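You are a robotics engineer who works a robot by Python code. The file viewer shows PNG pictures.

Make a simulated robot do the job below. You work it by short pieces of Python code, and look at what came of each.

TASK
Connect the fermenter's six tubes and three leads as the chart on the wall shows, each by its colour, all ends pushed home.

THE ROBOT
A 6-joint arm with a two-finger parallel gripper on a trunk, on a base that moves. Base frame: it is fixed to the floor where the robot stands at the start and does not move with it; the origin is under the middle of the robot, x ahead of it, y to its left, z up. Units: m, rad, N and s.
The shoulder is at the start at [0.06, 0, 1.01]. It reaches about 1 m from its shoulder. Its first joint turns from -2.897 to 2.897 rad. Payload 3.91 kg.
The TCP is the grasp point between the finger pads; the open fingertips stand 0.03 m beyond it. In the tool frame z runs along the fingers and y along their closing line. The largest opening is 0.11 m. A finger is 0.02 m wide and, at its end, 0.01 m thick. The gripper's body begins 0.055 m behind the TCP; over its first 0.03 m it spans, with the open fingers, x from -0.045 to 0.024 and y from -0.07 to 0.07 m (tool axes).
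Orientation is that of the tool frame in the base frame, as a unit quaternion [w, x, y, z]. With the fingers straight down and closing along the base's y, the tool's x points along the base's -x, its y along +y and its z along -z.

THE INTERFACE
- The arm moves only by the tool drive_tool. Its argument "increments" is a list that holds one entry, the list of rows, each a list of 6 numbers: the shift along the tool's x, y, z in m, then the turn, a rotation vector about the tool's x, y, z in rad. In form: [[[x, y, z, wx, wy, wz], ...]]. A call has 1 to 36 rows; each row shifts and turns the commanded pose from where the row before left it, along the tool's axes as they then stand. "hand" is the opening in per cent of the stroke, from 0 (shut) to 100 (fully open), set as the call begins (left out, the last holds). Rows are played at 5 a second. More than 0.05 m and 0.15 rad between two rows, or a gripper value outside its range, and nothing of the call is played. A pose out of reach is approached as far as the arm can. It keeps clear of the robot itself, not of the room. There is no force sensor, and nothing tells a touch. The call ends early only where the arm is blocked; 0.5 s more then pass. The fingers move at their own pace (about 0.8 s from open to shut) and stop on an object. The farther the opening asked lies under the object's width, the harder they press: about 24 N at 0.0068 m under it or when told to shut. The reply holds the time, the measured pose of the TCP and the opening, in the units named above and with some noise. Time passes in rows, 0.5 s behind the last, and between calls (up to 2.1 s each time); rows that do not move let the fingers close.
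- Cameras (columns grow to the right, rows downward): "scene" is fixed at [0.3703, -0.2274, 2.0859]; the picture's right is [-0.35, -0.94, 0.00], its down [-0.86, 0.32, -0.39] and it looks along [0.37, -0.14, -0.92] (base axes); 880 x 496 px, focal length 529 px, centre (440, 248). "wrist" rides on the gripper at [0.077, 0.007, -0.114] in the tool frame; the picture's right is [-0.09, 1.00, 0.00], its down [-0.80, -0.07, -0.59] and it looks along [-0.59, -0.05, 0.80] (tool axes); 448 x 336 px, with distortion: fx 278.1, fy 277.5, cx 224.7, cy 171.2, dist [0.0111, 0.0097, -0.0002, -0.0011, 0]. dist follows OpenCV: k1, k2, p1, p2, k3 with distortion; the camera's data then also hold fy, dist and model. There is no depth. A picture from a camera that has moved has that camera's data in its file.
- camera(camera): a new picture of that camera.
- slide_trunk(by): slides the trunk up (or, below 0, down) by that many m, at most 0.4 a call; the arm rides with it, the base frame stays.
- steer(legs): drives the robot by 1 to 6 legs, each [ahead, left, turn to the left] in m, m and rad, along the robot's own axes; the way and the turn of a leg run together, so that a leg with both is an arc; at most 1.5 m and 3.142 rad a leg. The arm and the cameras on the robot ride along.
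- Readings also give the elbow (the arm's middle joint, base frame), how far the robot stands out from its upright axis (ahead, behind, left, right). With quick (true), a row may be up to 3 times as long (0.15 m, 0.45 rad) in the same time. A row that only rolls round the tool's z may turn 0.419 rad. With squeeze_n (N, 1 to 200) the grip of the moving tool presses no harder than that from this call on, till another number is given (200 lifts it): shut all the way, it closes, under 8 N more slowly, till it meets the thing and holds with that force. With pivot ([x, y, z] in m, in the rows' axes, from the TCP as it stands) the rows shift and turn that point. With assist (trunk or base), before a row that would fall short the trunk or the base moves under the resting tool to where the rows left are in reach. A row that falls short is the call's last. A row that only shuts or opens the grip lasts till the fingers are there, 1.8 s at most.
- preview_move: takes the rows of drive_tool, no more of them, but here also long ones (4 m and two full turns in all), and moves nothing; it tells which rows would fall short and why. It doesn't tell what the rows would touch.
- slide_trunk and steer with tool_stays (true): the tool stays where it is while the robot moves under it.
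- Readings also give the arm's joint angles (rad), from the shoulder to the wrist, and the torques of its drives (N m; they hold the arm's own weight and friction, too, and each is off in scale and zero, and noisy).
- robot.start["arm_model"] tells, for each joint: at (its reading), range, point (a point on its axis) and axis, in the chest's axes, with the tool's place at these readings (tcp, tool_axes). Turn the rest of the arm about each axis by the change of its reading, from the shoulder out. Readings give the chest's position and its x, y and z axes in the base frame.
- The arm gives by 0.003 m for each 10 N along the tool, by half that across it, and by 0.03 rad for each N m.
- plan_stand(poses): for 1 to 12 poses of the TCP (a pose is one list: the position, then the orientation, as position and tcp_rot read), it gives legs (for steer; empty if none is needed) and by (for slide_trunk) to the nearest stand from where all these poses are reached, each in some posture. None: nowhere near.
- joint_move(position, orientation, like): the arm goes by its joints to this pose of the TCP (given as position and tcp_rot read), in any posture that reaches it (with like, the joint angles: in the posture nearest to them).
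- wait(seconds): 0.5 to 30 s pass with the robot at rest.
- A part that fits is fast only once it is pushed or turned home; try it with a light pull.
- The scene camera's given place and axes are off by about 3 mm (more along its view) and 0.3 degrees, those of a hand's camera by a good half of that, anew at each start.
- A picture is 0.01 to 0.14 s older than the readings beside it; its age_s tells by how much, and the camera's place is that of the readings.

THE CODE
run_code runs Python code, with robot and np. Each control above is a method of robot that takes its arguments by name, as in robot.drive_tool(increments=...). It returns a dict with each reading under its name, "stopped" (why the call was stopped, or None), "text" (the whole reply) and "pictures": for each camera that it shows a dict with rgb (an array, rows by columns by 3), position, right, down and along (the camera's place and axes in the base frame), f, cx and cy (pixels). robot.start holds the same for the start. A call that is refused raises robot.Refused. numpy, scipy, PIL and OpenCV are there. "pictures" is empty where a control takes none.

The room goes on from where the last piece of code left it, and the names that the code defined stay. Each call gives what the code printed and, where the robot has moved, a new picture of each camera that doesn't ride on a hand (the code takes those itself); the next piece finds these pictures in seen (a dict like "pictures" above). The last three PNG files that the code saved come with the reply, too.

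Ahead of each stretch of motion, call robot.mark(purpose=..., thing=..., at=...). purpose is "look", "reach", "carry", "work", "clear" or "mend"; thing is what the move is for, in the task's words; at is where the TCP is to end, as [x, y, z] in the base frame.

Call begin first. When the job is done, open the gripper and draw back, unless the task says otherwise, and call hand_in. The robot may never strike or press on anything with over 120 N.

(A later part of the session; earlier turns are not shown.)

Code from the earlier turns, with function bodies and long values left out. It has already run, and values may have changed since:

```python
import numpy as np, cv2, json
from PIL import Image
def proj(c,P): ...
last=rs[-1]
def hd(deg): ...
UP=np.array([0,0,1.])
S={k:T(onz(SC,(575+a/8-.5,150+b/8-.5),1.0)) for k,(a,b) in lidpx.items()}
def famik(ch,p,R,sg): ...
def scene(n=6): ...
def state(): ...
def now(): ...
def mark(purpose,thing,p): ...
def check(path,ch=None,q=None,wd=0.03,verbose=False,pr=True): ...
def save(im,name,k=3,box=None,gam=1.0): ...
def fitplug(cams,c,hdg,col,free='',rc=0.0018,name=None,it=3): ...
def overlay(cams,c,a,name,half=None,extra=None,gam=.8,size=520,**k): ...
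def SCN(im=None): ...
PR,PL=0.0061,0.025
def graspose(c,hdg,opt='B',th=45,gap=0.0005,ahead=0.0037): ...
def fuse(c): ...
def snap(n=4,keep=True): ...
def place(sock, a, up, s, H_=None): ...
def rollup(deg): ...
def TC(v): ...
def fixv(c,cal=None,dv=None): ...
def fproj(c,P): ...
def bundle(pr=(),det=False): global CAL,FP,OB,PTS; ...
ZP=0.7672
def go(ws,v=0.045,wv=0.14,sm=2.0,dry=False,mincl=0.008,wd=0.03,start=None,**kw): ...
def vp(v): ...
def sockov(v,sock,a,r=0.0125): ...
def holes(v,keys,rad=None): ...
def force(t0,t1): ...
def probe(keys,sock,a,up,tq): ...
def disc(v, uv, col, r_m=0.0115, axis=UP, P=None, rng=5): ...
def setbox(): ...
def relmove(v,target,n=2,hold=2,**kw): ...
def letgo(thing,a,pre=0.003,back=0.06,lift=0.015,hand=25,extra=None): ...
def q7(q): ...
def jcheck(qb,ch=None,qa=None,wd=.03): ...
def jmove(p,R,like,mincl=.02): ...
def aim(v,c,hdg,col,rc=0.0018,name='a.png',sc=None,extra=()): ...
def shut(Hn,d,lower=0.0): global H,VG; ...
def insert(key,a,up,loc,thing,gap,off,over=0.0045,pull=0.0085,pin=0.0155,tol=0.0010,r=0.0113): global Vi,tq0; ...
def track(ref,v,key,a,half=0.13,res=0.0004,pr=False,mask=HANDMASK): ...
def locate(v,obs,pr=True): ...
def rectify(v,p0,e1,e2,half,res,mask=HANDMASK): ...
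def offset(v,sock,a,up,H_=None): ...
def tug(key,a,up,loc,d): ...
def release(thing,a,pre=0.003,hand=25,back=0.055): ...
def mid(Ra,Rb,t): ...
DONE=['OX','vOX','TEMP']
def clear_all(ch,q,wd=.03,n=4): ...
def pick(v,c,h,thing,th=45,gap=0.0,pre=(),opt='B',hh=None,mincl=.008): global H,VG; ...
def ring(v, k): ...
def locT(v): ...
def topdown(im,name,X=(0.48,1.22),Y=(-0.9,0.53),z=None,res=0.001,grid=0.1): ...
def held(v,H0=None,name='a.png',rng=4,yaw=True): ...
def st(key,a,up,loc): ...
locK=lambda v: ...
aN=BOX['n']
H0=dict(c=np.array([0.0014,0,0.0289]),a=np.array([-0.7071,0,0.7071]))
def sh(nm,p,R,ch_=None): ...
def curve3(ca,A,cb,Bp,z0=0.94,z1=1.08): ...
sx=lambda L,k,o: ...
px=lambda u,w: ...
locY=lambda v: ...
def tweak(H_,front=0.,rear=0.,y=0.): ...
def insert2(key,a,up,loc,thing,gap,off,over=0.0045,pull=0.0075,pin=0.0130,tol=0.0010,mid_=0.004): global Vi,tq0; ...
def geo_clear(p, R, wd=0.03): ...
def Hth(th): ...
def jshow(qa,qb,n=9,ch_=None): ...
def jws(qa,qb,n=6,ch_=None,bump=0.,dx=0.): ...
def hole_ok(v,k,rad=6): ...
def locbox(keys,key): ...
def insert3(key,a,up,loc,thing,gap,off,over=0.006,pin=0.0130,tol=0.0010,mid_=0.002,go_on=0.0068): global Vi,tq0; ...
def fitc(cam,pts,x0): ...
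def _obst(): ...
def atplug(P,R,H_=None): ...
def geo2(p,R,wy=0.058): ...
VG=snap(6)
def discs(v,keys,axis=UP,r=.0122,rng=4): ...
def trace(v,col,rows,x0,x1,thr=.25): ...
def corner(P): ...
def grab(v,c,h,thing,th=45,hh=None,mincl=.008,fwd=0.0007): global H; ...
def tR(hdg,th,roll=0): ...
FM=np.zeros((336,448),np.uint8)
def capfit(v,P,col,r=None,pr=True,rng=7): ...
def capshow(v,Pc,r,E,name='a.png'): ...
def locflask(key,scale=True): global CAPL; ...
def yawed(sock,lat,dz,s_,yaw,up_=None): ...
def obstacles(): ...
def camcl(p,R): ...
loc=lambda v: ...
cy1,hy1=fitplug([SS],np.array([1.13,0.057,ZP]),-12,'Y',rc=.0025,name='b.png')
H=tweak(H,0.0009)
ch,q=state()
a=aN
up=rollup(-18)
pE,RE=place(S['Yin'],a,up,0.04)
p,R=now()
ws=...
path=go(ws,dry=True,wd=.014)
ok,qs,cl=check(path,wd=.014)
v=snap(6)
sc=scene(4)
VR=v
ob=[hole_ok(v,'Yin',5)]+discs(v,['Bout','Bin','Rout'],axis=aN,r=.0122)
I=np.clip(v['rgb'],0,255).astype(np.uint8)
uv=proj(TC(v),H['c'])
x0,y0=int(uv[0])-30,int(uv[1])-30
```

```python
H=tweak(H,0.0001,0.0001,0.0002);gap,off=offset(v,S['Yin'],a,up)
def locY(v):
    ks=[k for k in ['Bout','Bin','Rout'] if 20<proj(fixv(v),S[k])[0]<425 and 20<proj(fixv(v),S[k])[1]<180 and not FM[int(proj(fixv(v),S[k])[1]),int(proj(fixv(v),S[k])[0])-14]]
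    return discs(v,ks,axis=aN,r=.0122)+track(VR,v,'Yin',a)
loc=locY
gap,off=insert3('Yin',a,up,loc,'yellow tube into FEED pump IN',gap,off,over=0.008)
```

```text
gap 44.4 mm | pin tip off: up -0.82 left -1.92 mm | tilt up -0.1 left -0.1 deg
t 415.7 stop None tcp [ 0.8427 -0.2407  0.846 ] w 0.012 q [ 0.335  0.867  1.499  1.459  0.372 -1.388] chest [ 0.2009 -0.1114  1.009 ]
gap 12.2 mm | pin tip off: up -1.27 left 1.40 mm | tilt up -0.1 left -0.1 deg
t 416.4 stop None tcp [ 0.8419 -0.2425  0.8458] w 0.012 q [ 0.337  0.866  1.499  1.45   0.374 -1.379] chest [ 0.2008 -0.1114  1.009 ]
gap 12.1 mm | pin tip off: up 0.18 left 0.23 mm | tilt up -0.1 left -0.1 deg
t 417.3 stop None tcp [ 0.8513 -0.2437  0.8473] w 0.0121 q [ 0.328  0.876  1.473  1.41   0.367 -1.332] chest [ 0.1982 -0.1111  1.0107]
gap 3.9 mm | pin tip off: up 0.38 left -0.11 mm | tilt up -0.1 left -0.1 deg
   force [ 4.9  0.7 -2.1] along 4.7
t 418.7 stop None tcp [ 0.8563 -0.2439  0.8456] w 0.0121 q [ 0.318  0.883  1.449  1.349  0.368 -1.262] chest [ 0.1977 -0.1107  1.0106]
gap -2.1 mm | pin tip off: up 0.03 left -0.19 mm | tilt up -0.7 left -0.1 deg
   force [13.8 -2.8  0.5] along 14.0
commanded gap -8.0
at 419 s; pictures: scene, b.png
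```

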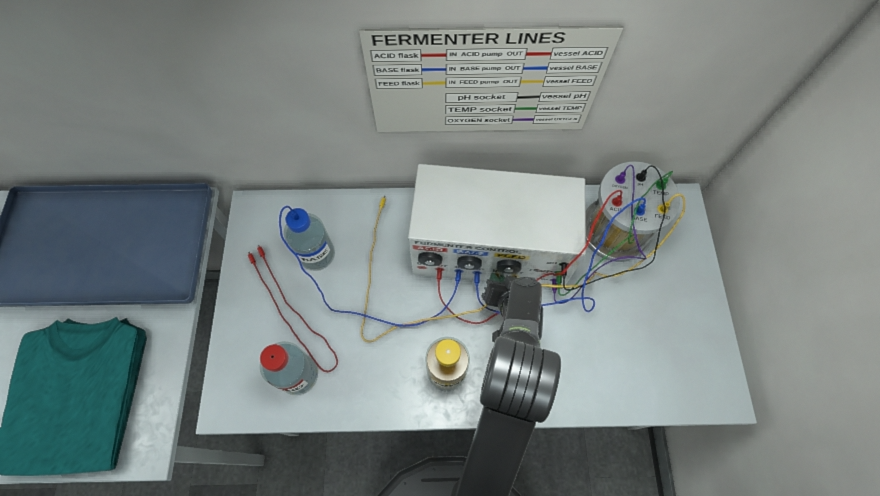

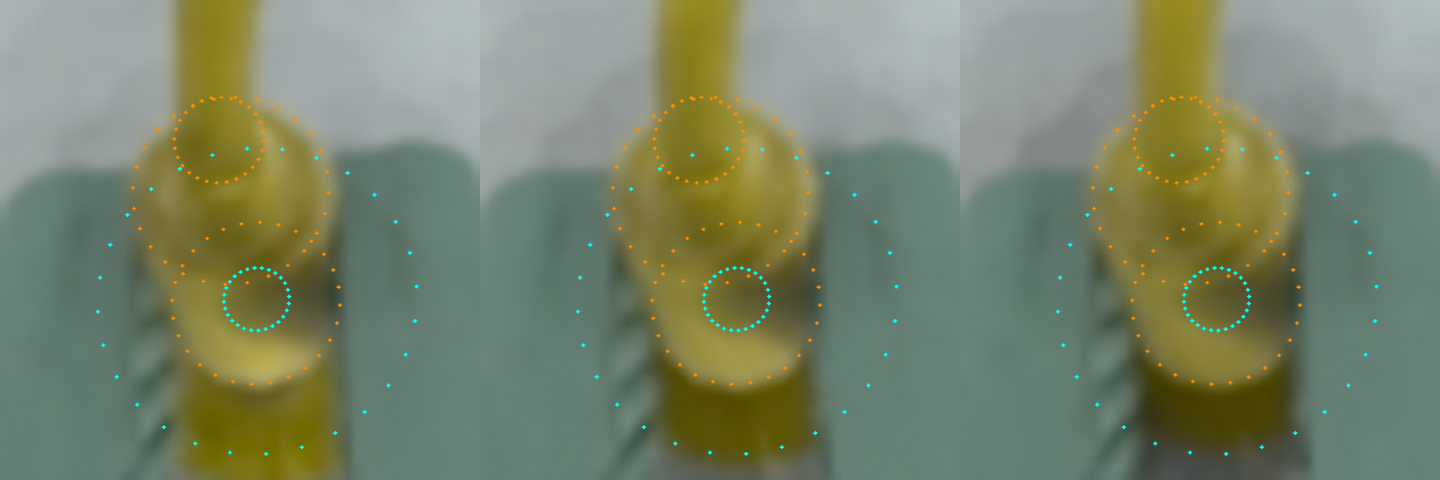

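```python
g=tug('Yin',a,up,loc,-0.0090)
```

```text
t 419.6 stop None tcp [ 0.8562 -0.2435  0.8453] w 0.0121 q [ 0.323  0.878  1.463  1.4    0.361 -1.312] chest [ 0.2014 -0.1119  1.0102]
gap -1.9 mm | pin tip off: up 0.23 left -0.26 mm | tilt up -0.0 left -0.4 deg
   force [-6.2  2.7  4.8] along -6.5
at 420 s; pictures: scene
```

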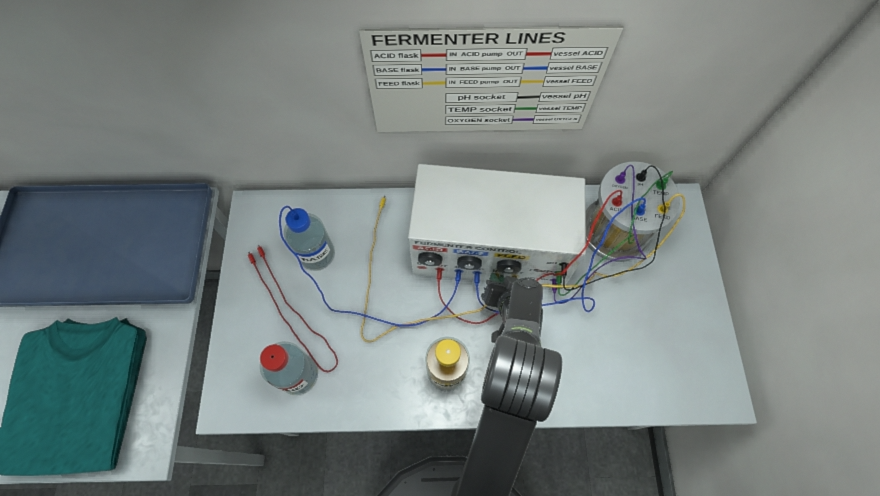

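```python
DONE.append('Yin');OB=obstacles()
scY=scene(8);SS=SCN(scY)
cy,hy=fitplug([SS],np.r_[cy1[:2],ZP],hy1,'Y',rc=.0025);print(cy,hy,cy1,hy1)
overlay([SS],cy,hd(hy),'a.png',rc=.0025)
ch,q=state()
for th in (45,):
    pg,Rg=graspose(cy,hy,'B',th,gap=0);qq=famik(ch,pg,Rg,1);print(th,pg,qq,clear_all(ch,qq,.03,n=4))
for side in range(-180,180,20):
    for s_ in (0.04,0.):
        p,R=place(S['fY'],-UP,hd(side),s_,H0);qq=famik(ch,p,R,1)
        print(side,s_,None if qq is None else (qq.round(2),clear_all(ch,qq,.014,n=3)))
```

```text
plug [1.1282 0.0581 0.7672] hdg -14.0 r,L [0.0065 0.025 ] pitch 0.0 rms 0.085
[1.1282 0.0581 0.7672] -14.011717083880619 [1.1315 0.0573 0.7672] -12.05111140794885
45 [1.1093 0.0628 0.789 ] [-0.3404  1.4573  0.6161 -0.8669  0.5441  1.2302] [(0.001, 'fing/table'), (0.014, 'fore/fB'), (0.016, 'wrist/fB'), (0.036, 'cam/table')]
-180 0.04 (array([-0.03,  0.03,  2.32, -1.48,  0.02, -1.64]), [(0.044, 'fing/fY'), (0.102, 'body/fY'), (0.156, 'wrist/fY')])
-180 0.0 None
-160 0.04 (array([0.02, 0.03, 2.01, 0.65, 0.43, 2.28]), [(0.044, 'fing/fY'), (0.102, 'body/fY'), (0.156, 'wrist/fY')])
-160 0.0 (array([0.06, 0.12, 2.04, 0.9 , 0.37, 1.98]), [(0.004, 'fing/fY'), (0.074, 'body/fY'), (0.123, 'wrist/fY')])
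-140 0.04 (array([0.23, 0.12, 1.89, 0.89, 0.81, 1.68]), [(0.044, 'fing/fY'), (0.102, 'body/fY'), (0.156, 'wrist/fY')])
-140 0.0 (array([0.25, 0.21, 1.93, 1.  , 0.75, 1.52]), [(0.004, 'fing/fY'), (0.074, 'body/fY'), (0.123, 'wrist/fY')])
-120 0.04 (array([0.31, 0.25, 1.75, 0.87, 1.12, 1.4 ]), [(0.044, 'fing/fY'), (0.102, 'body/fY'), (0.156, 'wrist/fY')])
-120 0.0 (array([0.32, 0.32, 1.8 , 0.92, 1.05, 1.29]), [(0.004, 'fing/fY'), (0.074, 'body/fY'), (0.123, 'wrist/fY')])
-100 0.04 (array([0.31, 0.37, 1.61, 0.8 , 1.37, 1.19]), [(0.044, 'fing/fY'), (0.102, 'body/fY'), (0.156, 'wrist/fY')])
-100 0.0 (array([0.31, 0.43, 1.65, 0.82, 1.3 , 1.11]), [(0.004, 'fing/fY'), (0.074, 'body/fY'), (0.123, 'wrist/fY')])
-80 0.04 (array([0.26, 0.47, 1.47, 0.7 , 1.58, 1.01]), [(0.044, 'fing/fY'), (0.102, 'body/fY'), (0.156, 'wrist/fY')])
-80 0.0 (array([0.26, 0.53, 1.51, 0.7 , 1.51, 0.94]), [(0.004, 'fing/fY'), (0.074, 'body/fY'), (0.123, 'wrist/fY')])
-60 0.04 (array([0.18, 0.56, 1.35, 0.58, 1.76, 0.82]), [(0.044, 'fing/fY'), (0.102, 'body/fY'), (0.156, 'wrist/fY')])
-60 0.0 (array([0.18, 0.62, 1.39, 0.57, 1.68, 0.77]), [(0.004, 'fing/fY'), (0.074, 'body/fY'), (0.123, 'wrist/fY')])
-40 0.04 (array([0.09, 0.63, 1.26, 0.44, 1.9 , 0.61]), [(0.044, 'fing/fY'), (0.102, 'body/fY'), (0.155, 'body/box')])
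-40 0.0 (array([0.09, 0.69, 1.3 , 0.43, 1.82, 0.57]), [(0.004, 'fing/fY'), (0.074, 'body/fY'), (0.123, 'wrist/fY')])
-20 0.04 (array([-0.01,  0.68,  1.21,  0.28,  1.99,  0.38]), [(0.044, 'fing/fY'), (0.102, 'body/fY'), (0.147, 'wrist/box')])
-20 0.0 (array([-0.01,  0.73,  1.25,  0.27,  1.9 ,  0.35]), [(0.004, 'fing/fY'), (0.074, 'body/fY'), (0.116, 'wrist/box')])
0 0.04 None
0 0.0 (array([-0.11,  0.75,  1.25,  0.09,  1.92,  0.12]), [(0.004, 'fing/fY'), (0.074, 'body/fY'), (0.115, 'wrist/box')])
20 0.04 (array([-0.22,  0.69,  1.26, -0.1 ,  1.97, -0.13]), [(0.044, 'fing/fY'), (0.102, 'body/fY'), (0.152, 'body/box')])
20 0.0 (array([-0.22,  0.74,  1.3 , -0.09,  1.88, -0.12]), [(0.004, 'fing/fY'), (0.074, 'body/fY'), (0.123, 'wrist/fY')])
40 0.04 (array([-0.32,  0.65,  1.36, -0.28,  1.86, -0.35]), [(0.044, 'fing/fY'), (0.102, 'body/fY'), (0.156, 'wrist/fY')])
40 0.0 (array([-0.32,  0.7 ,  1.4 , -0.27,  1.78, -0.33]), [(0.004, 'fing/fY'), (0.074, 'body/fY'), (0.123, 'wrist/fY')])
60 0.04 (array([-0.41,  0.59,  1.5 , -0.44,  1.72, -0.55]), [(0.044, 'fing/fY'), (0.102, 'body/fY'), (0.156, 'wrist/fY')])
60 0.0 (array([-0.41,  0.64,  1.54, -0.43,  1.63, -0.51]), [(0.004, 'fing/fY'), (0.074, 'body/fY'), (0.123, 'wrist/fY')])
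80 0.04 (array([-0.48,  0.5 ,  1.66, -0.59,  1.54, -0.71]), [(0.044, 'fing/fY'), (0.102, 'body/fY'), (0.156, 'wrist/fY')])
80 0.0 (array([-0.48,  0.56,  1.71, -0.6 ,  1.45, -0.65]), [(0.004, 'fing/fY'), (0.074, 'body/fY'), (0.123, 'wrist/fY')])
100 0.04 (array([-0.54,  0.4 ,  1.84, -0.75,  1.33, -0.85]), [(0.044, 'fing/fY'), (0.102, 'body/fY'), (0.156, 'wrist/fY')])
100 0.0 (array([-0.53,  0.47,  1.89, -0.77,  1.24, -0.77]), [(0.004, 'fing/fY'), (0.074, 'body/fY'), (0.123, 'wrist/fY')])
120 0.04 (array([-0.54,  0.29,  2.01, -0.92,  1.1 , -0.99]), [(0.044, 'fing/fY'), (0.102, 'body/fY'), (0.156, 'wrist/fY')])
120 0.0 (array([-0.53,  0.37,  2.07, -0.99,  1.01, -0.87]), [(0.004, 'fing/fY'), (0.074, 'body/fY'), (0.123, 'wrist/fY')])
140 0.04 (array([-0.48,  0.17,  2.17, -1.12,  0.82, -1.15]), [(0.044, 'fing/fY'), (0.102, 'body/fY'), (0.156, 'wrist/fY')])
140 0.0 (array([-0.44,  0.26,  2.23, -1.28,  0.74, -0.95]), [(0.004, 'fing/fY'), (0.074, 'body/fY'), (0.123, 'wrist/fY')])
160 0.04 (array([-0.3 ,  0.08,  2.28, -1.33,  0.46, -1.34]), [(0.044, 'fing/fY'), (0.102, 'body/fY'), (0.156, 'wrist/fY')])
160 0.0 (array([-0.18,  0.18,  2.34, -1.79,  0.38, -0.94]), [(0.004, 'fing/fY'), (0.074, 'body/fY'), (0.123, 'wrist/fY')])
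at 420 s; pictures: a.png
```

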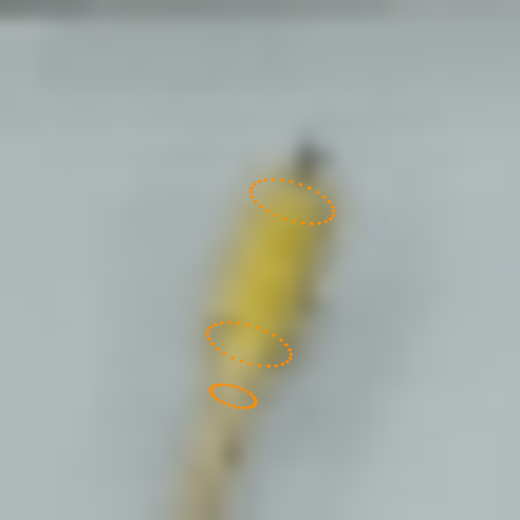

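```python
letgo('yellow tube at FEED pump IN',a,pre=0.0025,back=0.06,lift=0.015,hand=20)
v=snap(6);Image.fromarray(np.clip(v['rgb'],0,255).astype(np.uint8)).resize((1120,840),Image.BICUBIC).save('b.png')
ch,q=state()
for hh in (-14,-10,-6):
    pg,Rg=graspose(cy,hh,'B',45,gap=0);qq=famik(ch,pg,Rg,1);print(hh,qq.round(2),clear_all(ch,qq,.03,n=5))
hh=-10;pg,Rg=graspose(cy,hh,'B',45,gap=0);ph=pg-0.04*Rg[:,2]+0.03*UP
ws=[atplug((0.81,-0.17,0.95),tR(-7,36,-15)),atplug((0.815,-0.08,0.985),tR(-5,30,-10)),atplug((0.85,0.015,0.985),tR(-5,30,-3)),atplug((0.95,0.06,0.94),tR(-8,36,1)),atplug((1.05,0.066,0.87),tR(-10,43,0)),(ph,Rg,0.03)]
path=go(ws,dry=True,wd=.03);ok,qs,cl=check(path,wd=.03)
for (pp,RR),qq in zip(path,qs): print((pp+RR@H['c']).round(3),qq.round(2),clear_all(ch,qq,.03,n=2))
```

```text
t 420.4 stop None tcp [ 0.8548 -0.2425  0.8465] w 0.0224 q [ 0.323  0.881  1.459  1.388  0.368 -1.306] chest [ 0.2001 -0.1118  1.0093]
rows 5 ok True minJ6 0.37 dq [0.02 0.05 0.05 0.01 0.01 0.01] clear (0.012, 'body/pumpY', 0) with fingers (0.007, 'fing/box', 0) end [ 0.38  0.73  1.61  1.37  0.41 -1.33]
t 421.8 stop None tcp [ 0.7991 -0.2507  0.8859] w 0.0224 q [ 0.379  0.733  1.611  1.379  0.407 -1.337] chest [ 0.1999 -0.1118  1.0093]
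  err mm [-0.2 -0.5 -1.2] mrad [-0.5 -1.4 -0.5]
-14 [-0.34  1.46  0.61 -0.86  0.55  1.22] [(0.001, 'fing/table'), (0.014, 'fore/fB'), (0.016, 'wrist/fB'), (0.036, 'cam/table'), (0.043, 'fing/wall')]
-10 [-0.33  1.44  0.64 -0.84  0.48  1.15] [(0.001, 'fing/table'), (0.024, 'fore/fB'), (0.026, 'wrist/fB'), (0.036, 'cam/table'), (0.044, 'fing/wall')]
-6 [-0.32  1.43  0.67 -0.8   0.42  1.06] [(0.001, 'fing/table'), (0.033, 'fore/fB'), (0.035, 'wrist/fB'), (0.036, 'cam/table'), (0.046, 'fing/wall')]
rows 17 ok True minJ6 0.34 dq [0.11 0.1  0.1  0.33 0.05 0.4 ] clear (0.027, 'cam/fY', 2) with fingers (0.027, 'cam/fY', 2) end [-0.34  1.29  0.83 -0.89  0.48  1.21]
rows 17 ok True minJ6 0.34 dq [0.11 0.1  0.1  0.33 0.05 0.4 ] clear (0.027, 'cam/fY', 2) with fingers (0.027, 'cam/fY', 2) end [-0.34  1.29  0.83 -0.89  0.48  1.21]
[ 0.818 -0.246  0.865] [ 0.38  0.73  1.61  1.38  0.41 -1.34] [(0.038, 'fing/pumpY'), (0.042, 'fing/plug_Yout')]
[ 0.817 -0.239  0.873] [ 0.35  0.71  1.62  1.31  0.39 -1.25] [(0.038, 'fing/pumpY'), (0.048, 'fing/pumpB')]
[ 0.815 -0.218  0.897] [ 0.27  0.64  1.63  1.09  0.36 -0.97] [(0.037, 'cam/fY'), (0.037, 'fing/pumpY')]
[ 0.812 -0.188  0.928] [ 0.15  0.56  1.65  0.75  0.34 -0.57] [(0.027, 'cam/fY'), (0.05, 'fing/pumpB')]
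[ 0.811 -0.155  0.954] [ 0.04  0.51  1.67  0.44  0.36 -0.21] [(0.03, 'cam/fY'), (0.059, 'fing/pumpB')]
[ 0.813 -0.116  0.971] [-0.07  0.48  1.66  0.19  0.41  0.08] [(0.054, 'cam/fY'), (0.069, 'fing/pumpB')]
[ 0.819 -0.076  0.982] [-0.17  0.48  1.64  0.    0.46  0.31] [(0.071, 'cam/fY'), (0.075, 'fing/box')]
[ 0.831 -0.036  0.985] [-0.27  0.51  1.61 -0.18  0.5   0.53] [(0.067, 'fing/box'), (0.072, 'fing/pumpR')]
[0.849 0.001 0.983] [-0.35  0.57  1.55 -0.33  0.53  0.71] [(0.054, 'fing/box'), (0.073, 'fing/pumpR')]
[0.878 0.027 0.972] [-0.39  0.65  1.48 -0.45  0.55  0.84] [(0.038, 'fing/box'), (0.072, 'fing/pumpR')]
[0.915 0.044 0.956] [-0.41  0.75  1.39 -0.57  0.55  0.95] [(0.043, 'fing/box'), (0.049, 'body/box')]
[0.951 0.057 0.937] [-0.41  0.85  1.3  -0.66  0.54  1.05] [(0.036, 'body/box'), (0.06, 'fing/box')]
[0.988 0.062 0.913] [-0.4   0.95  1.21 -0.75  0.52  1.13] [(0.042, 'body/box'), (0.07, 'fing/box')]
[1.024 0.064 0.888] [-0.38  1.05  1.12 -0.84  0.49  1.21] [(0.049, 'body/box'), (0.052, 'body/fB')]
[1.054 0.065 0.865] [-0.37  1.14  1.02 -0.89  0.47  1.25] [(0.045, 'body/fB'), (0.053, 'body/box')]
[1.078 0.064 0.845] [-0.35  1.21  0.93 -0.9   0.47  1.24] [(0.043, 'body/fB'), (0.055, 'body/box')]
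[1.094 0.063 0.83 ] [-0.35  1.27  0.85 -0.89  0.47  1.22] [(0.042, 'body/fB'), (0.044, 'fore/fB')]
[1.1   0.063 0.825] [-0.34  1.29  0.83 -0.89  0.48  1.21] [(0.039, 'fore/fB'), (0.041, 'wrist/fB')]
at 422 s; pictures: scene, b.png
```

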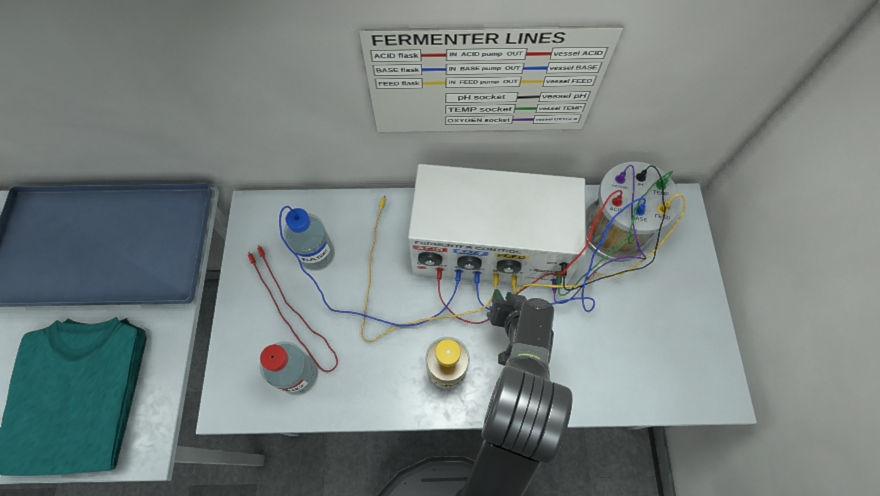

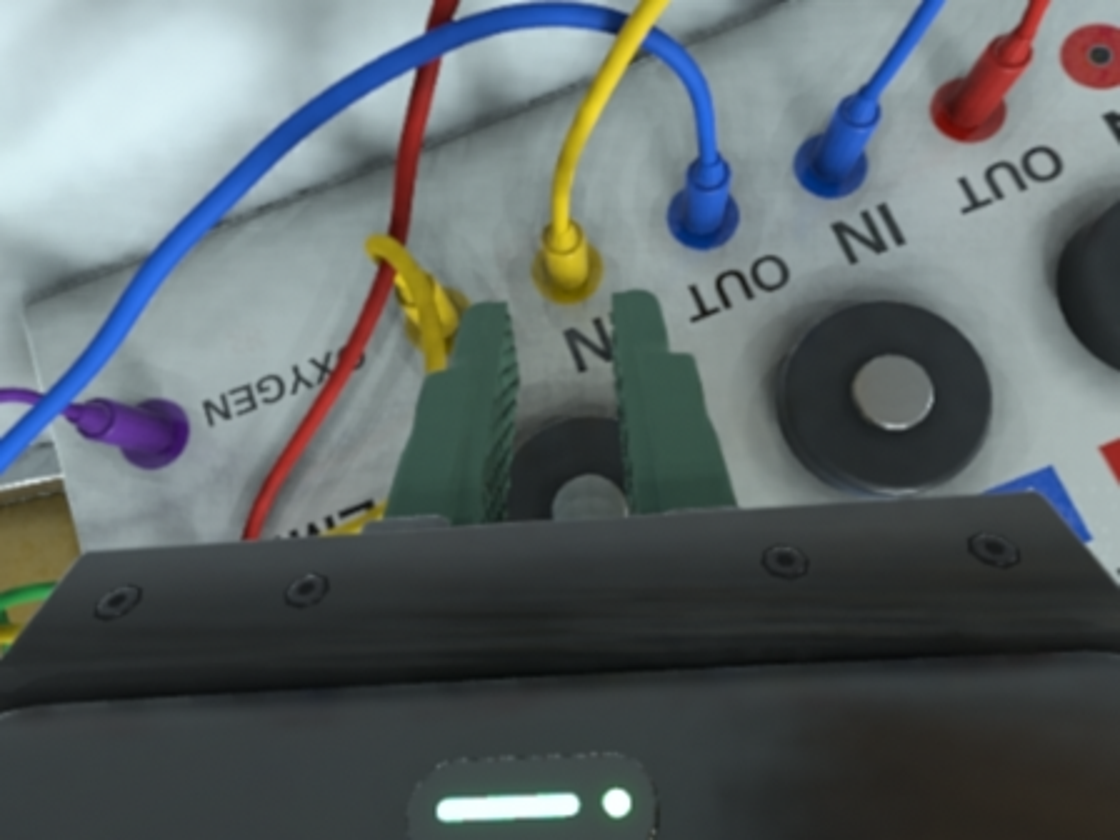

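```python
VP1=v
locate(v,[hole_ok(v,'Rin',6)]+discs(v,['Bout','Bin','Rout','Yin','OX'],axis=aN,r=.0122))
tiles=[]
for k in ['OX','Yin','Bout','Bin','Rout']:
    overlay([fixv(v)],S[k]-aN*PL/2,aN,'t.png',half=30,size=300,gam=.6,extra=sockov(v,S[k],aN,.0122) if False else None);tiles.append(np.array(Image.open('t.png')))
Image.fromarray(np.concatenate(tiles,1)).save('c.png')
mark('reach','yellow tube, free plug',ph)
r=go(ws,wd=.03,hold=2,hand=27)
v=snap(6);c,h=aim(v,cy,hy,'Y',rc=.0025,sc=scY);print(c,h)
Image.fromarray(np.clip(v['rgb'],0,255).astype(np.uint8)).resize((896,672),Image.BICUBIC).save('b.png')
```

```text
locate [-0.2  0.8  0.5 -0.2 -0.1 -0.1] n 6 rms px 0.08
rows 17 ok True minJ6 0.34 dq [0.11 0.1  0.1  0.33 0.05 0.4 ] clear (0.027, 'cam/fY', 2) with fingers (0.027, 'cam/fY', 2) end [-0.34  1.29  0.83 -0.89  0.48  1.21]
t 426.4 stop None tcp [1.0836 0.0643 0.8475] w 0.03 q [-0.342  1.288  0.815 -0.866  0.485  1.197] chest [ 0.2    -0.1107  1.0087]
  err mm [ 1.8 -1.4  0.2] mrad [ 0.2  3.7 -5.8]
plug [1.1282 0.0581 0.7672] hdg -14.0 r,L [0.0065 0.025 ] pitch 0.0 rms 0.085
plug [1.1284 0.0582 0.7672] hdg -14.8 r,L [0.0065 0.025 ] pitch 0.0 rms 0.108
locate [ 0.2 -0.2  0.3 -0.1 -0.1 -0. ] n 1 rms px 0.01
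[1.1292 0.0578 0.7672] -14.523706891684794
at 426 s; pictures: scene, c.png, a.png, b.png
```

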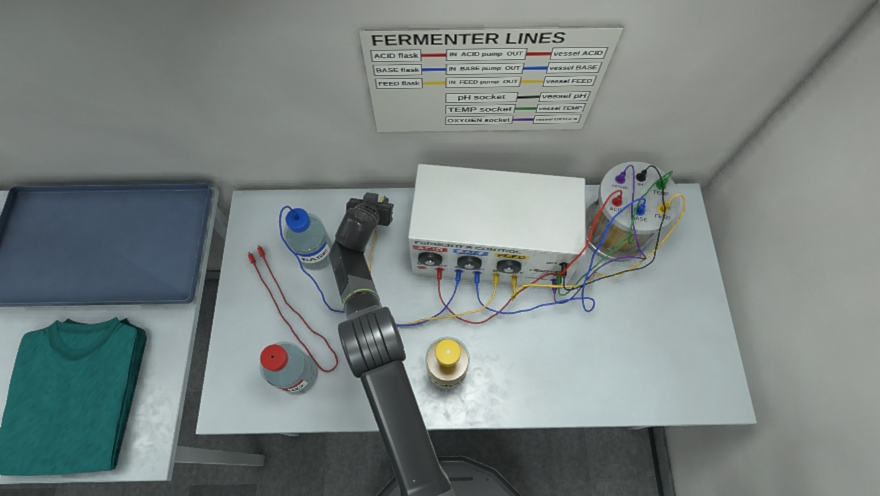

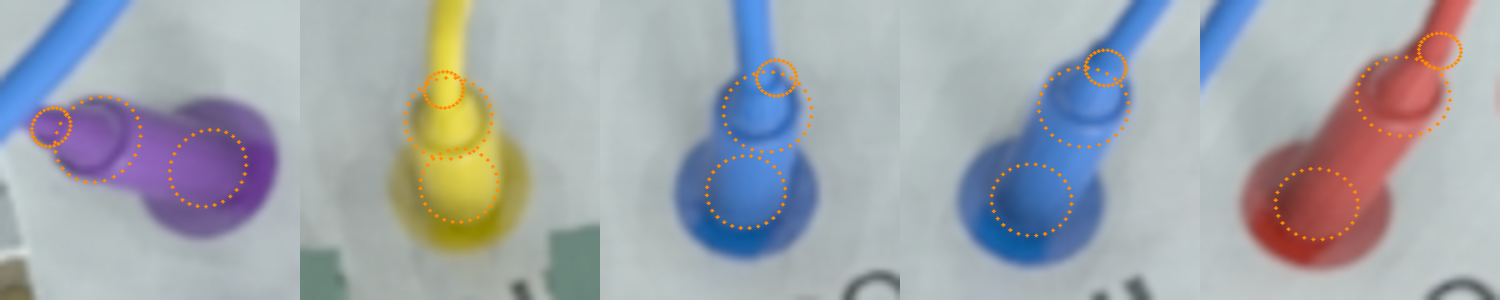

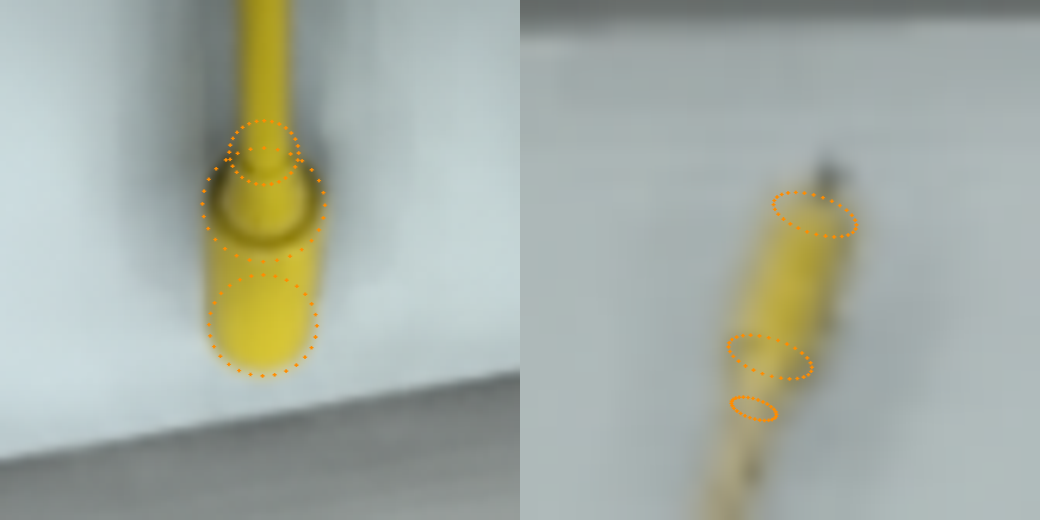

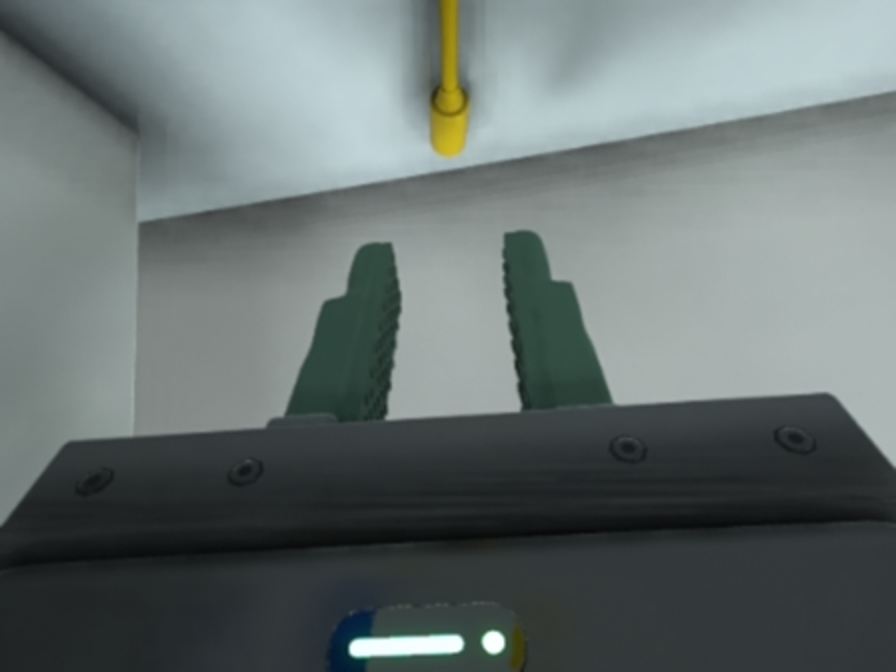

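```python
vH=v;cH,hH=c,h
rows=[]
for vv in (VP1,VR):
    tiles=[]
    for k in ['Yin','Bout','Bin','Rout'] if vv is VP1 else ['Bout','Bout','Bin','Rout']:
        overlay([fixv(vv)],S[k]-aN*PL/2,aN,'t.png',half=30 if vv is VP1 else 36,size=450,gam=.6);tiles.append(np.array(Image.open('t.png')))
    rows.append(np.concatenate(tiles,1))
Image.fromarray(np.concatenate(rows,0)).save('c.png')
```

```text
at 426 s; pictures: t.png, c.png
```

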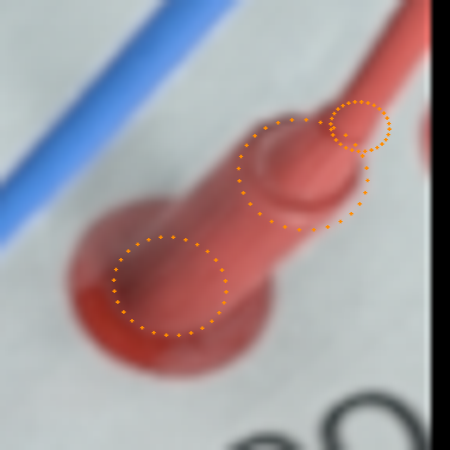

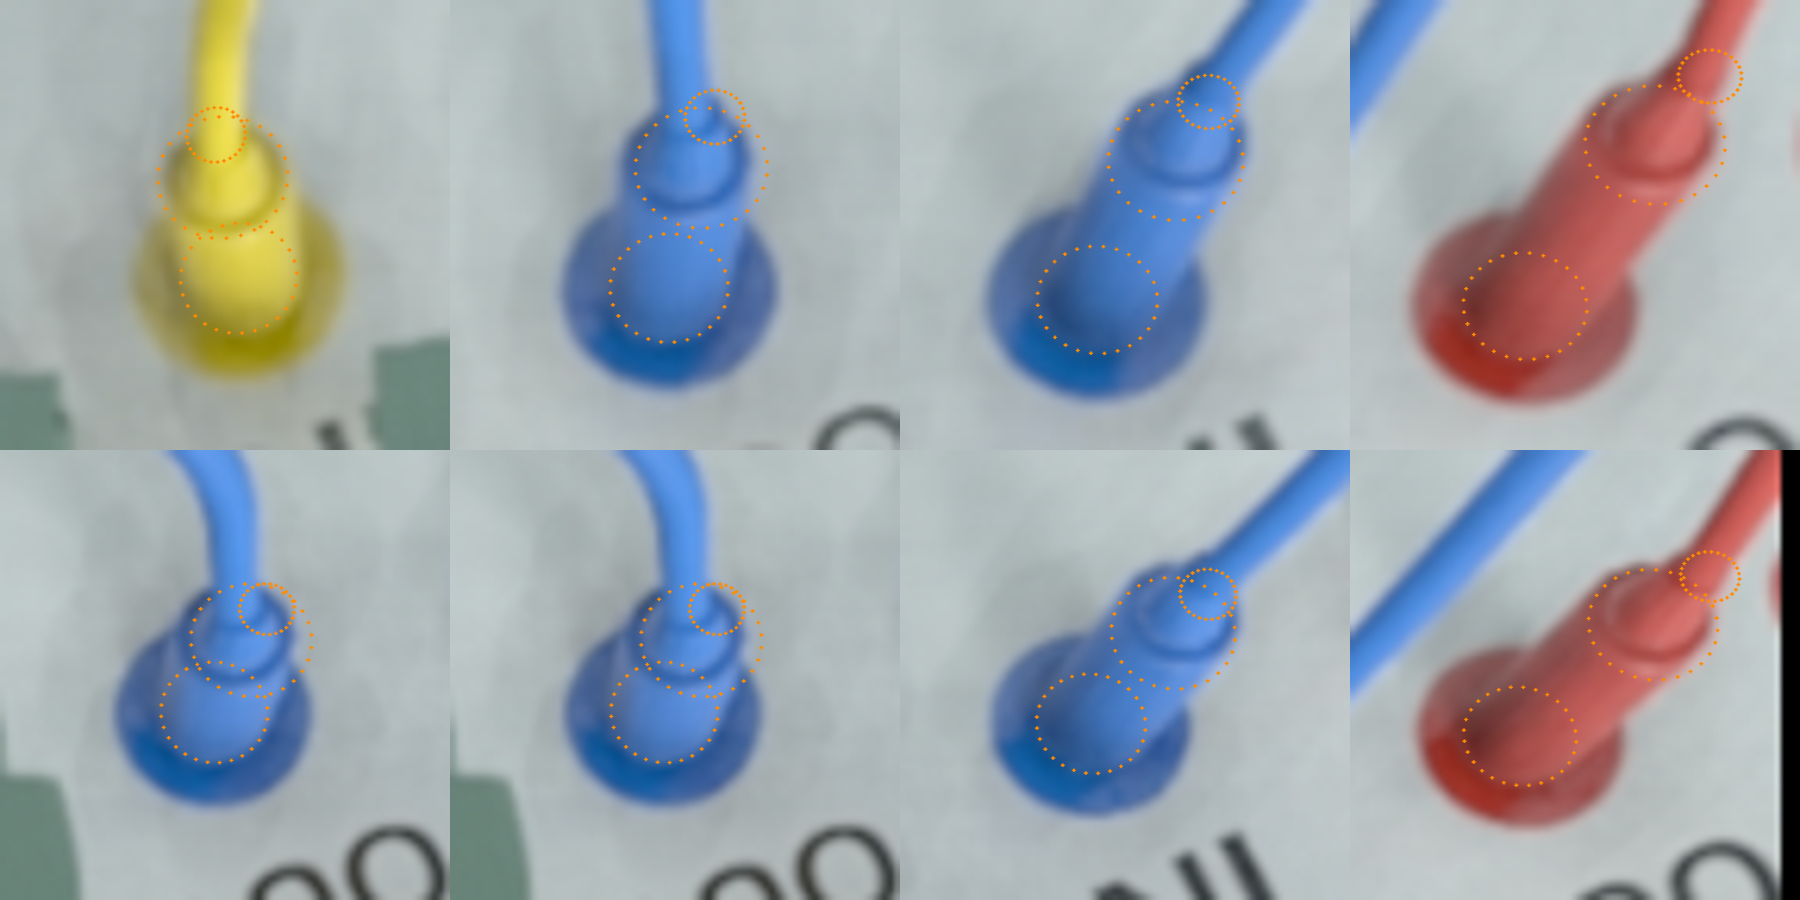

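```python
Hn,d,e=grab(vH,cH,hH,'yellow tube, free plug',th=45,hh=-11,fwd=0)
print(H)
```

```text
rows 6 ok True minJ6 0.48 dq [0.   0.05 0.06 0.01 0.   0.01] clear (0.021, 'fore/fB', 5) with fingers (0.001, 'fing/table', 5) end [-0.33  1.45  0.63 -0.84  0.5   1.16]
t 428.1 stop None tcp [1.1101 0.0626 0.7918] w 0.03 q [-0.328  1.44   0.641 -0.836  0.489  1.166] chest [ 0.2002 -0.1108  1.0087]
  err mm [0.1 1.2 2.5] mrad [ 6.6 -0.7  3.1]
front, rear off (mm) [[-0.19, -0.97, -4.19], [-0.04, -0.23, -3.12]]
d [-0.0001 -0.0006 -0.0037] axial -0.2
t 428.8 stop None tcp [1.1104 0.062  0.7875] w 0.0299 q [-0.328  1.445  0.639 -0.845  0.487  1.173] chest [ 0.2    -0.1107  1.0087]
t 430.1 stop None tcp [1.1104 0.0616 0.7875] w 0.0121 q [-0.328  1.445  0.639 -0.843  0.487  1.169] chest [ 0.2002 -0.1108  1.0087]
front shift up -0.85 y -0.26 | rear up -0.05 y 0.11 mm
held {'c': array([ 0.0019, -0.0001,  0.0295]), 'a': array([-0.6839, -0.0088,  0.7295])} angle to z -43.1
axial after 0.1
{'c': array([ 0.0013, -0.0001,  0.0302]), 'a': array([-0.6839, -0.0088,  0.7295])}
at 430 s; pictures: scene, a.png, b.png
```

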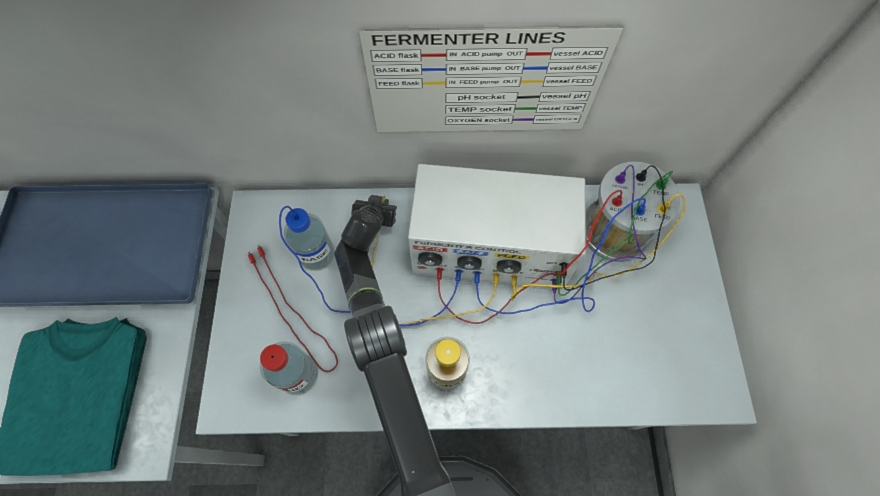

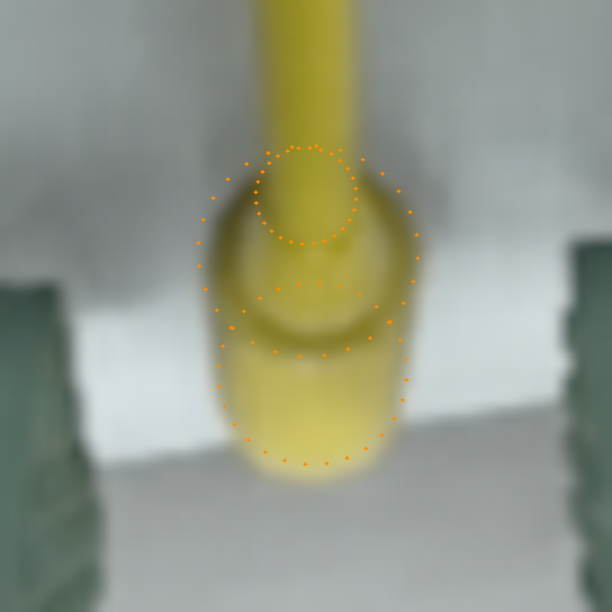

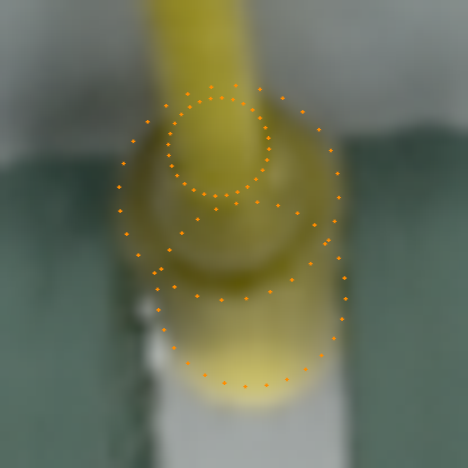

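```python
Hk=dict(H);H=tweak(H,0.0012,0.0003);print(H)
overlay([TC(VG)],H['c'],H['a'],'a.png',half=26,size=624,gam=.7)
ch,q=state();a=-UP;up=hd(120);pE,RE=place(S['fY'],a,up,0.04);qb=famik(ch,pE,RE,1);print(qb)
jshow(q,qb,9)
p,R=now();J=jws(q,qb,8)
ws=[(p+UP*0.025-hd(-11)*0.012,R,0.025),
    atplug((1.06,0.07,0.88),tR(-8,45,0)),
    atplug((0.96,0.075,0.98),J[1][1]),
    atplug((0.86,0.06,1.04),J[3][1]),
    atplug((0.76,0.0,1.075),J[5][1]),
    atplug((0.68,-0.085,1.065),J[6][1]),
    (pE,RE,0.03)]
path=go(ws,dry=True,wd=.014);ok,qs,cl=check(path,wd=.014)
for (pp,RR),qq in zip(path,qs): a_=RR@H['a'];print((pp+RR@H['c']).round(3),'hdg %.0f pitch %.0f'%(np.degrees(np.arctan2(a_[1],a_[0])),np.degrees(np.arcsin(a_[2]))),qq.round(2),clear_all(ch,qq,.014,n=2))
```

```text
{'c': array([ 0.0007, -0.0001,  0.0297]), 'a': array([-0.7097, -0.0091,  0.7045])}
[-0.5407  0.285   2.0066 -0.9219  1.0998 -1.0131]
0.0 plug [1.13  0.058 0.767] hdg -11 pitch 0 cam [0.97 0.1  0.82] [(-0.0, 'fing/table'), (0.023, 'fore/fB')]
0.12 plug [1.091 0.055 0.812] hdg -1 pitch -4 cam [0.93 0.08 0.87] [(0.031, 'fore/fB'), (0.033, 'wrist/fB')]
0.25 plug [1.044 0.047 0.855] hdg 8 pitch -11 cam [0.89 0.05 0.93] [(0.043, 'body/box'), (0.047, 'body/fB')]
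0.38 plug [0.99  0.034 0.897] hdg 15 pitch -21 cam [0.84 0.03 0.99] [(0.036, 'body/box'), (0.048, 'fing/box')]
0.5 plug [0.93  0.015 0.934] hdg 22 pitch -33 cam [0.8  0.01 1.05] [(0.027, 'fing/box'), (0.043, 'body/box')]
0.62 plug [ 0.866 -0.009  0.968] hdg 28 pitch -46 cam [ 0.76 -0.02  1.1 ] [(0.031, 'fing/box'), (0.067, 'fing/pumpR')]
0.75 plug [ 0.798 -0.038  0.996] hdg 33 pitch -60 cam [ 0.71 -0.04  1.15] [(0.089, 'fing/box'), (0.098, 'body/fY')]
0.88 plug [ 0.729 -0.072  1.018] hdg 37 pitch -75 cam [ 0.67 -0.05  1.18] [(0.041, 'fing/fY'), (0.092, 'body/fY')]
code134:9: RuntimeWarning: invalid value encountered in arcsin
  print(round(t,2),'plug',(P_+R_@H['c']).round(3),'hdg %.0f pitch %.0f'%(np.degrees(np.arctan2(a_[1],a_[0])),np.degrees(np.arcsin(a_[2]))),'cam',(P_+R_@CAMP[0]).round(2),clear_all(c_,qq,n=2))
1.0 plug [ 0.659 -0.11   1.034] hdg 52 pitch nan cam [ 0.63 -0.07  1.2 ] [(0.045, 'fing/fY'), (0.103, 'body/fY')]
rows 24 ok True minJ6 0.45 dq [0.03 0.11 0.13 0.04 0.08 0.15] clear (0.023, 'fore/fB', 0) with fingers (0.006, 'fing/table', 0) end [-0.54  0.28  2.01 -0.92  1.1  -1.01]
rows 24 ok True minJ6 0.45 dq [0.03 0.11 0.13 0.04 0.08 0.15] clear (0.023, 'fore/fB', 0) with fingers (0.006, 'fing/table', 0) end [-0.54  0.28  2.01 -0.92  1.1  -1.01]
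[1.13  0.058 0.767] hdg -11 pitch 0 [-0.33  1.44  0.64 -0.84  0.49  1.17] [(-0.0, 'fing/table'), (0.023, 'fore/fB')]
[1.128 0.058 0.773] hdg -11 pitch 0 [-0.33  1.43  0.65 -0.84  0.49  1.17] [(0.006, 'fing/table'), (0.023, 'fore/fB')]
[1.117 0.06  0.792] hdg -11 pitch 0 [-0.34  1.37  0.73 -0.87  0.48  1.2 ] [(0.025, 'fing/table'), (0.028, 'fore/fB')]
[1.096 0.064 0.825] hdg -10 pitch 0 [-0.34  1.27  0.86 -0.91  0.46  1.24] [(0.042, 'body/fB'), (0.044, 'fore/fB')]
[1.072 0.068 0.861] hdg -9 pitch 0 [-0.36  1.17  0.98 -0.93  0.45  1.25] [(0.044, 'body/fB'), (0.057, 'body/box')]
[1.048 0.071 0.891] hdg -6 pitch -1 [-0.38  1.08  1.06 -0.91  0.48  1.16] [(0.045, 'body/fB'), (0.057, 'body/box')]
[1.025 0.072 0.914] hdg -2 pitch -3 [-0.4   1.02  1.1  -0.86  0.54  1.01] [(0.053, 'body/fB'), (0.056, 'body/box')]
[1.002 0.073 0.937] hdg 1 pitch -5 [-0.43  0.96  1.14 -0.83  0.62  0.87] [(0.056, 'body/box'), (0.062, 'body/fB')]
[0.979 0.074 0.96 ] hdg 5 pitch -8 [-0.46  0.9   1.18 -0.82  0.69  0.73] [(0.065, 'body/box'), (0.072, 'body/fB')]
[0.957 0.074 0.98 ] hdg 8 pitch -12 [-0.48  0.85  1.21 -0.8   0.76  0.6 ] [(0.084, 'body/box'), (0.087, 'fing/box')]
[0.935 0.071 0.995] hdg 12 pitch -16 [-0.5   0.8   1.25 -0.79  0.81  0.46] [(0.082, 'fing/box'), (0.103, 'body/box')]
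[0.913 0.068 1.008] hdg 15 pitch -21 [-0.52  0.75  1.28 -0.78  0.87  0.33] [(0.078, 'fing/box'), (0.122, 'body/box')]
[0.892 0.065 1.021] hdg 18 pitch -25 [-0.54  0.71  1.32 -0.77  0.92  0.2 ] [(0.082, 'fing/box'), (0.142, 'body/box')]
[0.87  0.061 1.033] hdg 21 pitch -30 [-0.56  0.67  1.35 -0.77  0.97  0.08] [(0.091, 'fing/box'), (0.154, 'fing/pumpR')]
[0.849 0.053 1.043] hdg 24 pitch -36 [-0.58  0.62  1.4  -0.77  1.01 -0.05] [(0.101, 'fing/box'), (0.161, 'fing/pumpR')]
[0.827 0.04  1.051] hdg 26 pitch -41 [-0.58  0.58  1.44 -0.77  1.05 -0.18] [(0.112, 'fing/box'), (0.167, 'fing/pumpR')]
[0.805 0.027 1.059] hdg 29 pitch -47 [-0.59  0.53  1.49 -0.77  1.08 -0.3 ] [(0.125, 'fing/box'), (0.173, 'fing/fY')]
[0.784 0.014 1.066] hdg 31 pitch -53 [-0.6   0.49  1.54 -0.78  1.12 -0.43] [(0.14, 'fing/box'), (0.155, 'fing/fY')]
[ 0.76  -0.003  1.072] hdg 32 pitch -59 [-0.6   0.44  1.61 -0.79  1.14 -0.54] [(0.135, 'fing/fY'), (0.157, 'fing/box')]
[ 0.732 -0.029  1.071] hdg 34 pitch -65 [-0.6   0.38  1.71 -0.81  1.14 -0.65] [(0.109, 'fing/fY'), (0.158, 'body/fY')]
[ 0.702 -0.062  1.067] hdg 36 pitch -71 [-0.58  0.31  1.82 -0.83  1.13 -0.74] [(0.082, 'fing/fY'), (0.142, 'body/fY')]
[ 0.68  -0.086  1.059] hdg 38 pitch -77 [-0.56  0.27  1.9  -0.86  1.12 -0.84] [(0.068, 'fing/fY'), (0.131, 'body/fY')]
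[ 0.668 -0.099  1.047] hdg 40 pitch -83 [-0.55  0.27  1.96 -0.89  1.11 -0.93] [(0.057, 'fing/fY'), (0.117, 'body/fY')]
[ 0.661 -0.107  1.037] hdg 41 pitch -88 [-0.54  0.28  1.99 -0.91  1.1  -0.99] [(0.049, 'fing/fY'), (0.107, 'body/fY')]
code235:14: RuntimeWarning: invalid value encountered in arcsin
  for (pp,RR),qq in zip(path,qs): a_=RR@H['a'];print((pp+RR@H['c']).round(3),'hdg %.0f pitch %.0f'%(np.degrees(np.arctan2(a_[1],a_[0])),np.degrees(np.arcsin(a_[2]))),qq.round(2),clear_all(ch,qq,.014,n=2))
[ 0.659 -0.11   1.034] hdg 143 pitch nan [-0.54  0.28  2.01 -0.92  1.1  -1.01] [(0.045, 'fing/fY'), (0.103, 'body/fY')]
at 430 s; pictures: a.png
```

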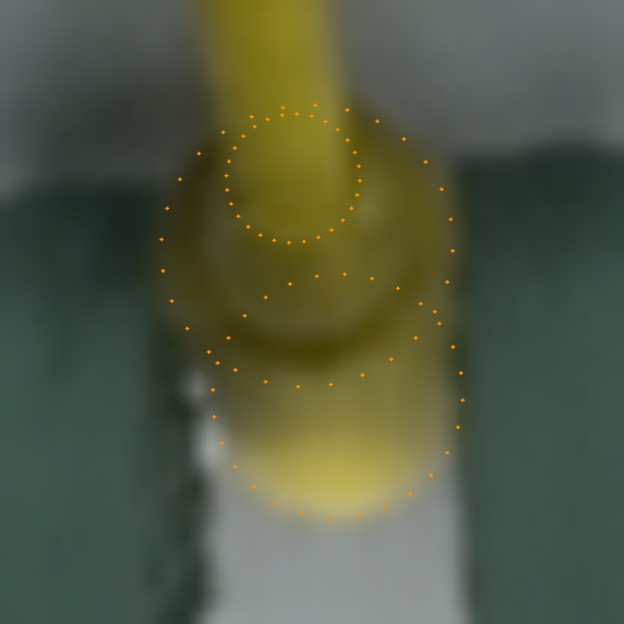

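```python
mark('carry','yellow tube to FEED flask',pE)
r=go(ws,wd=.014,hold=2)
v=snap(6);Image.fromarray(np.clip(v['rgb'],0,255).astype(np.uint8)).resize((1120,840),Image.BICUBIC).save('b.png')
sc=scene(4);topdown(sc,'a.png',z=0.80)
```

```text
rows 24 ok True minJ6 0.45 dq [0.03 0.11 0.13 0.04 0.08 0.15] clear (0.023, 'fore/fB', 0) with fingers (0.006, 'fing/table', 0) end [-0.54  0.28  2.01 -0.92  1.1  -1.01]
t 436.5 stop None tcp [ 0.6466 -0.0904  1.0496] w 0.0126 q [-0.545  0.295  2.016 -0.927  1.091 -0.991] chest [ 0.199  -0.1113  1.0101]
  err mm [-1.5  1.  -4.5] mrad [-0.8 -2.7 -3. ]
at 437 s; pictures: scene, b.png, a.png
```

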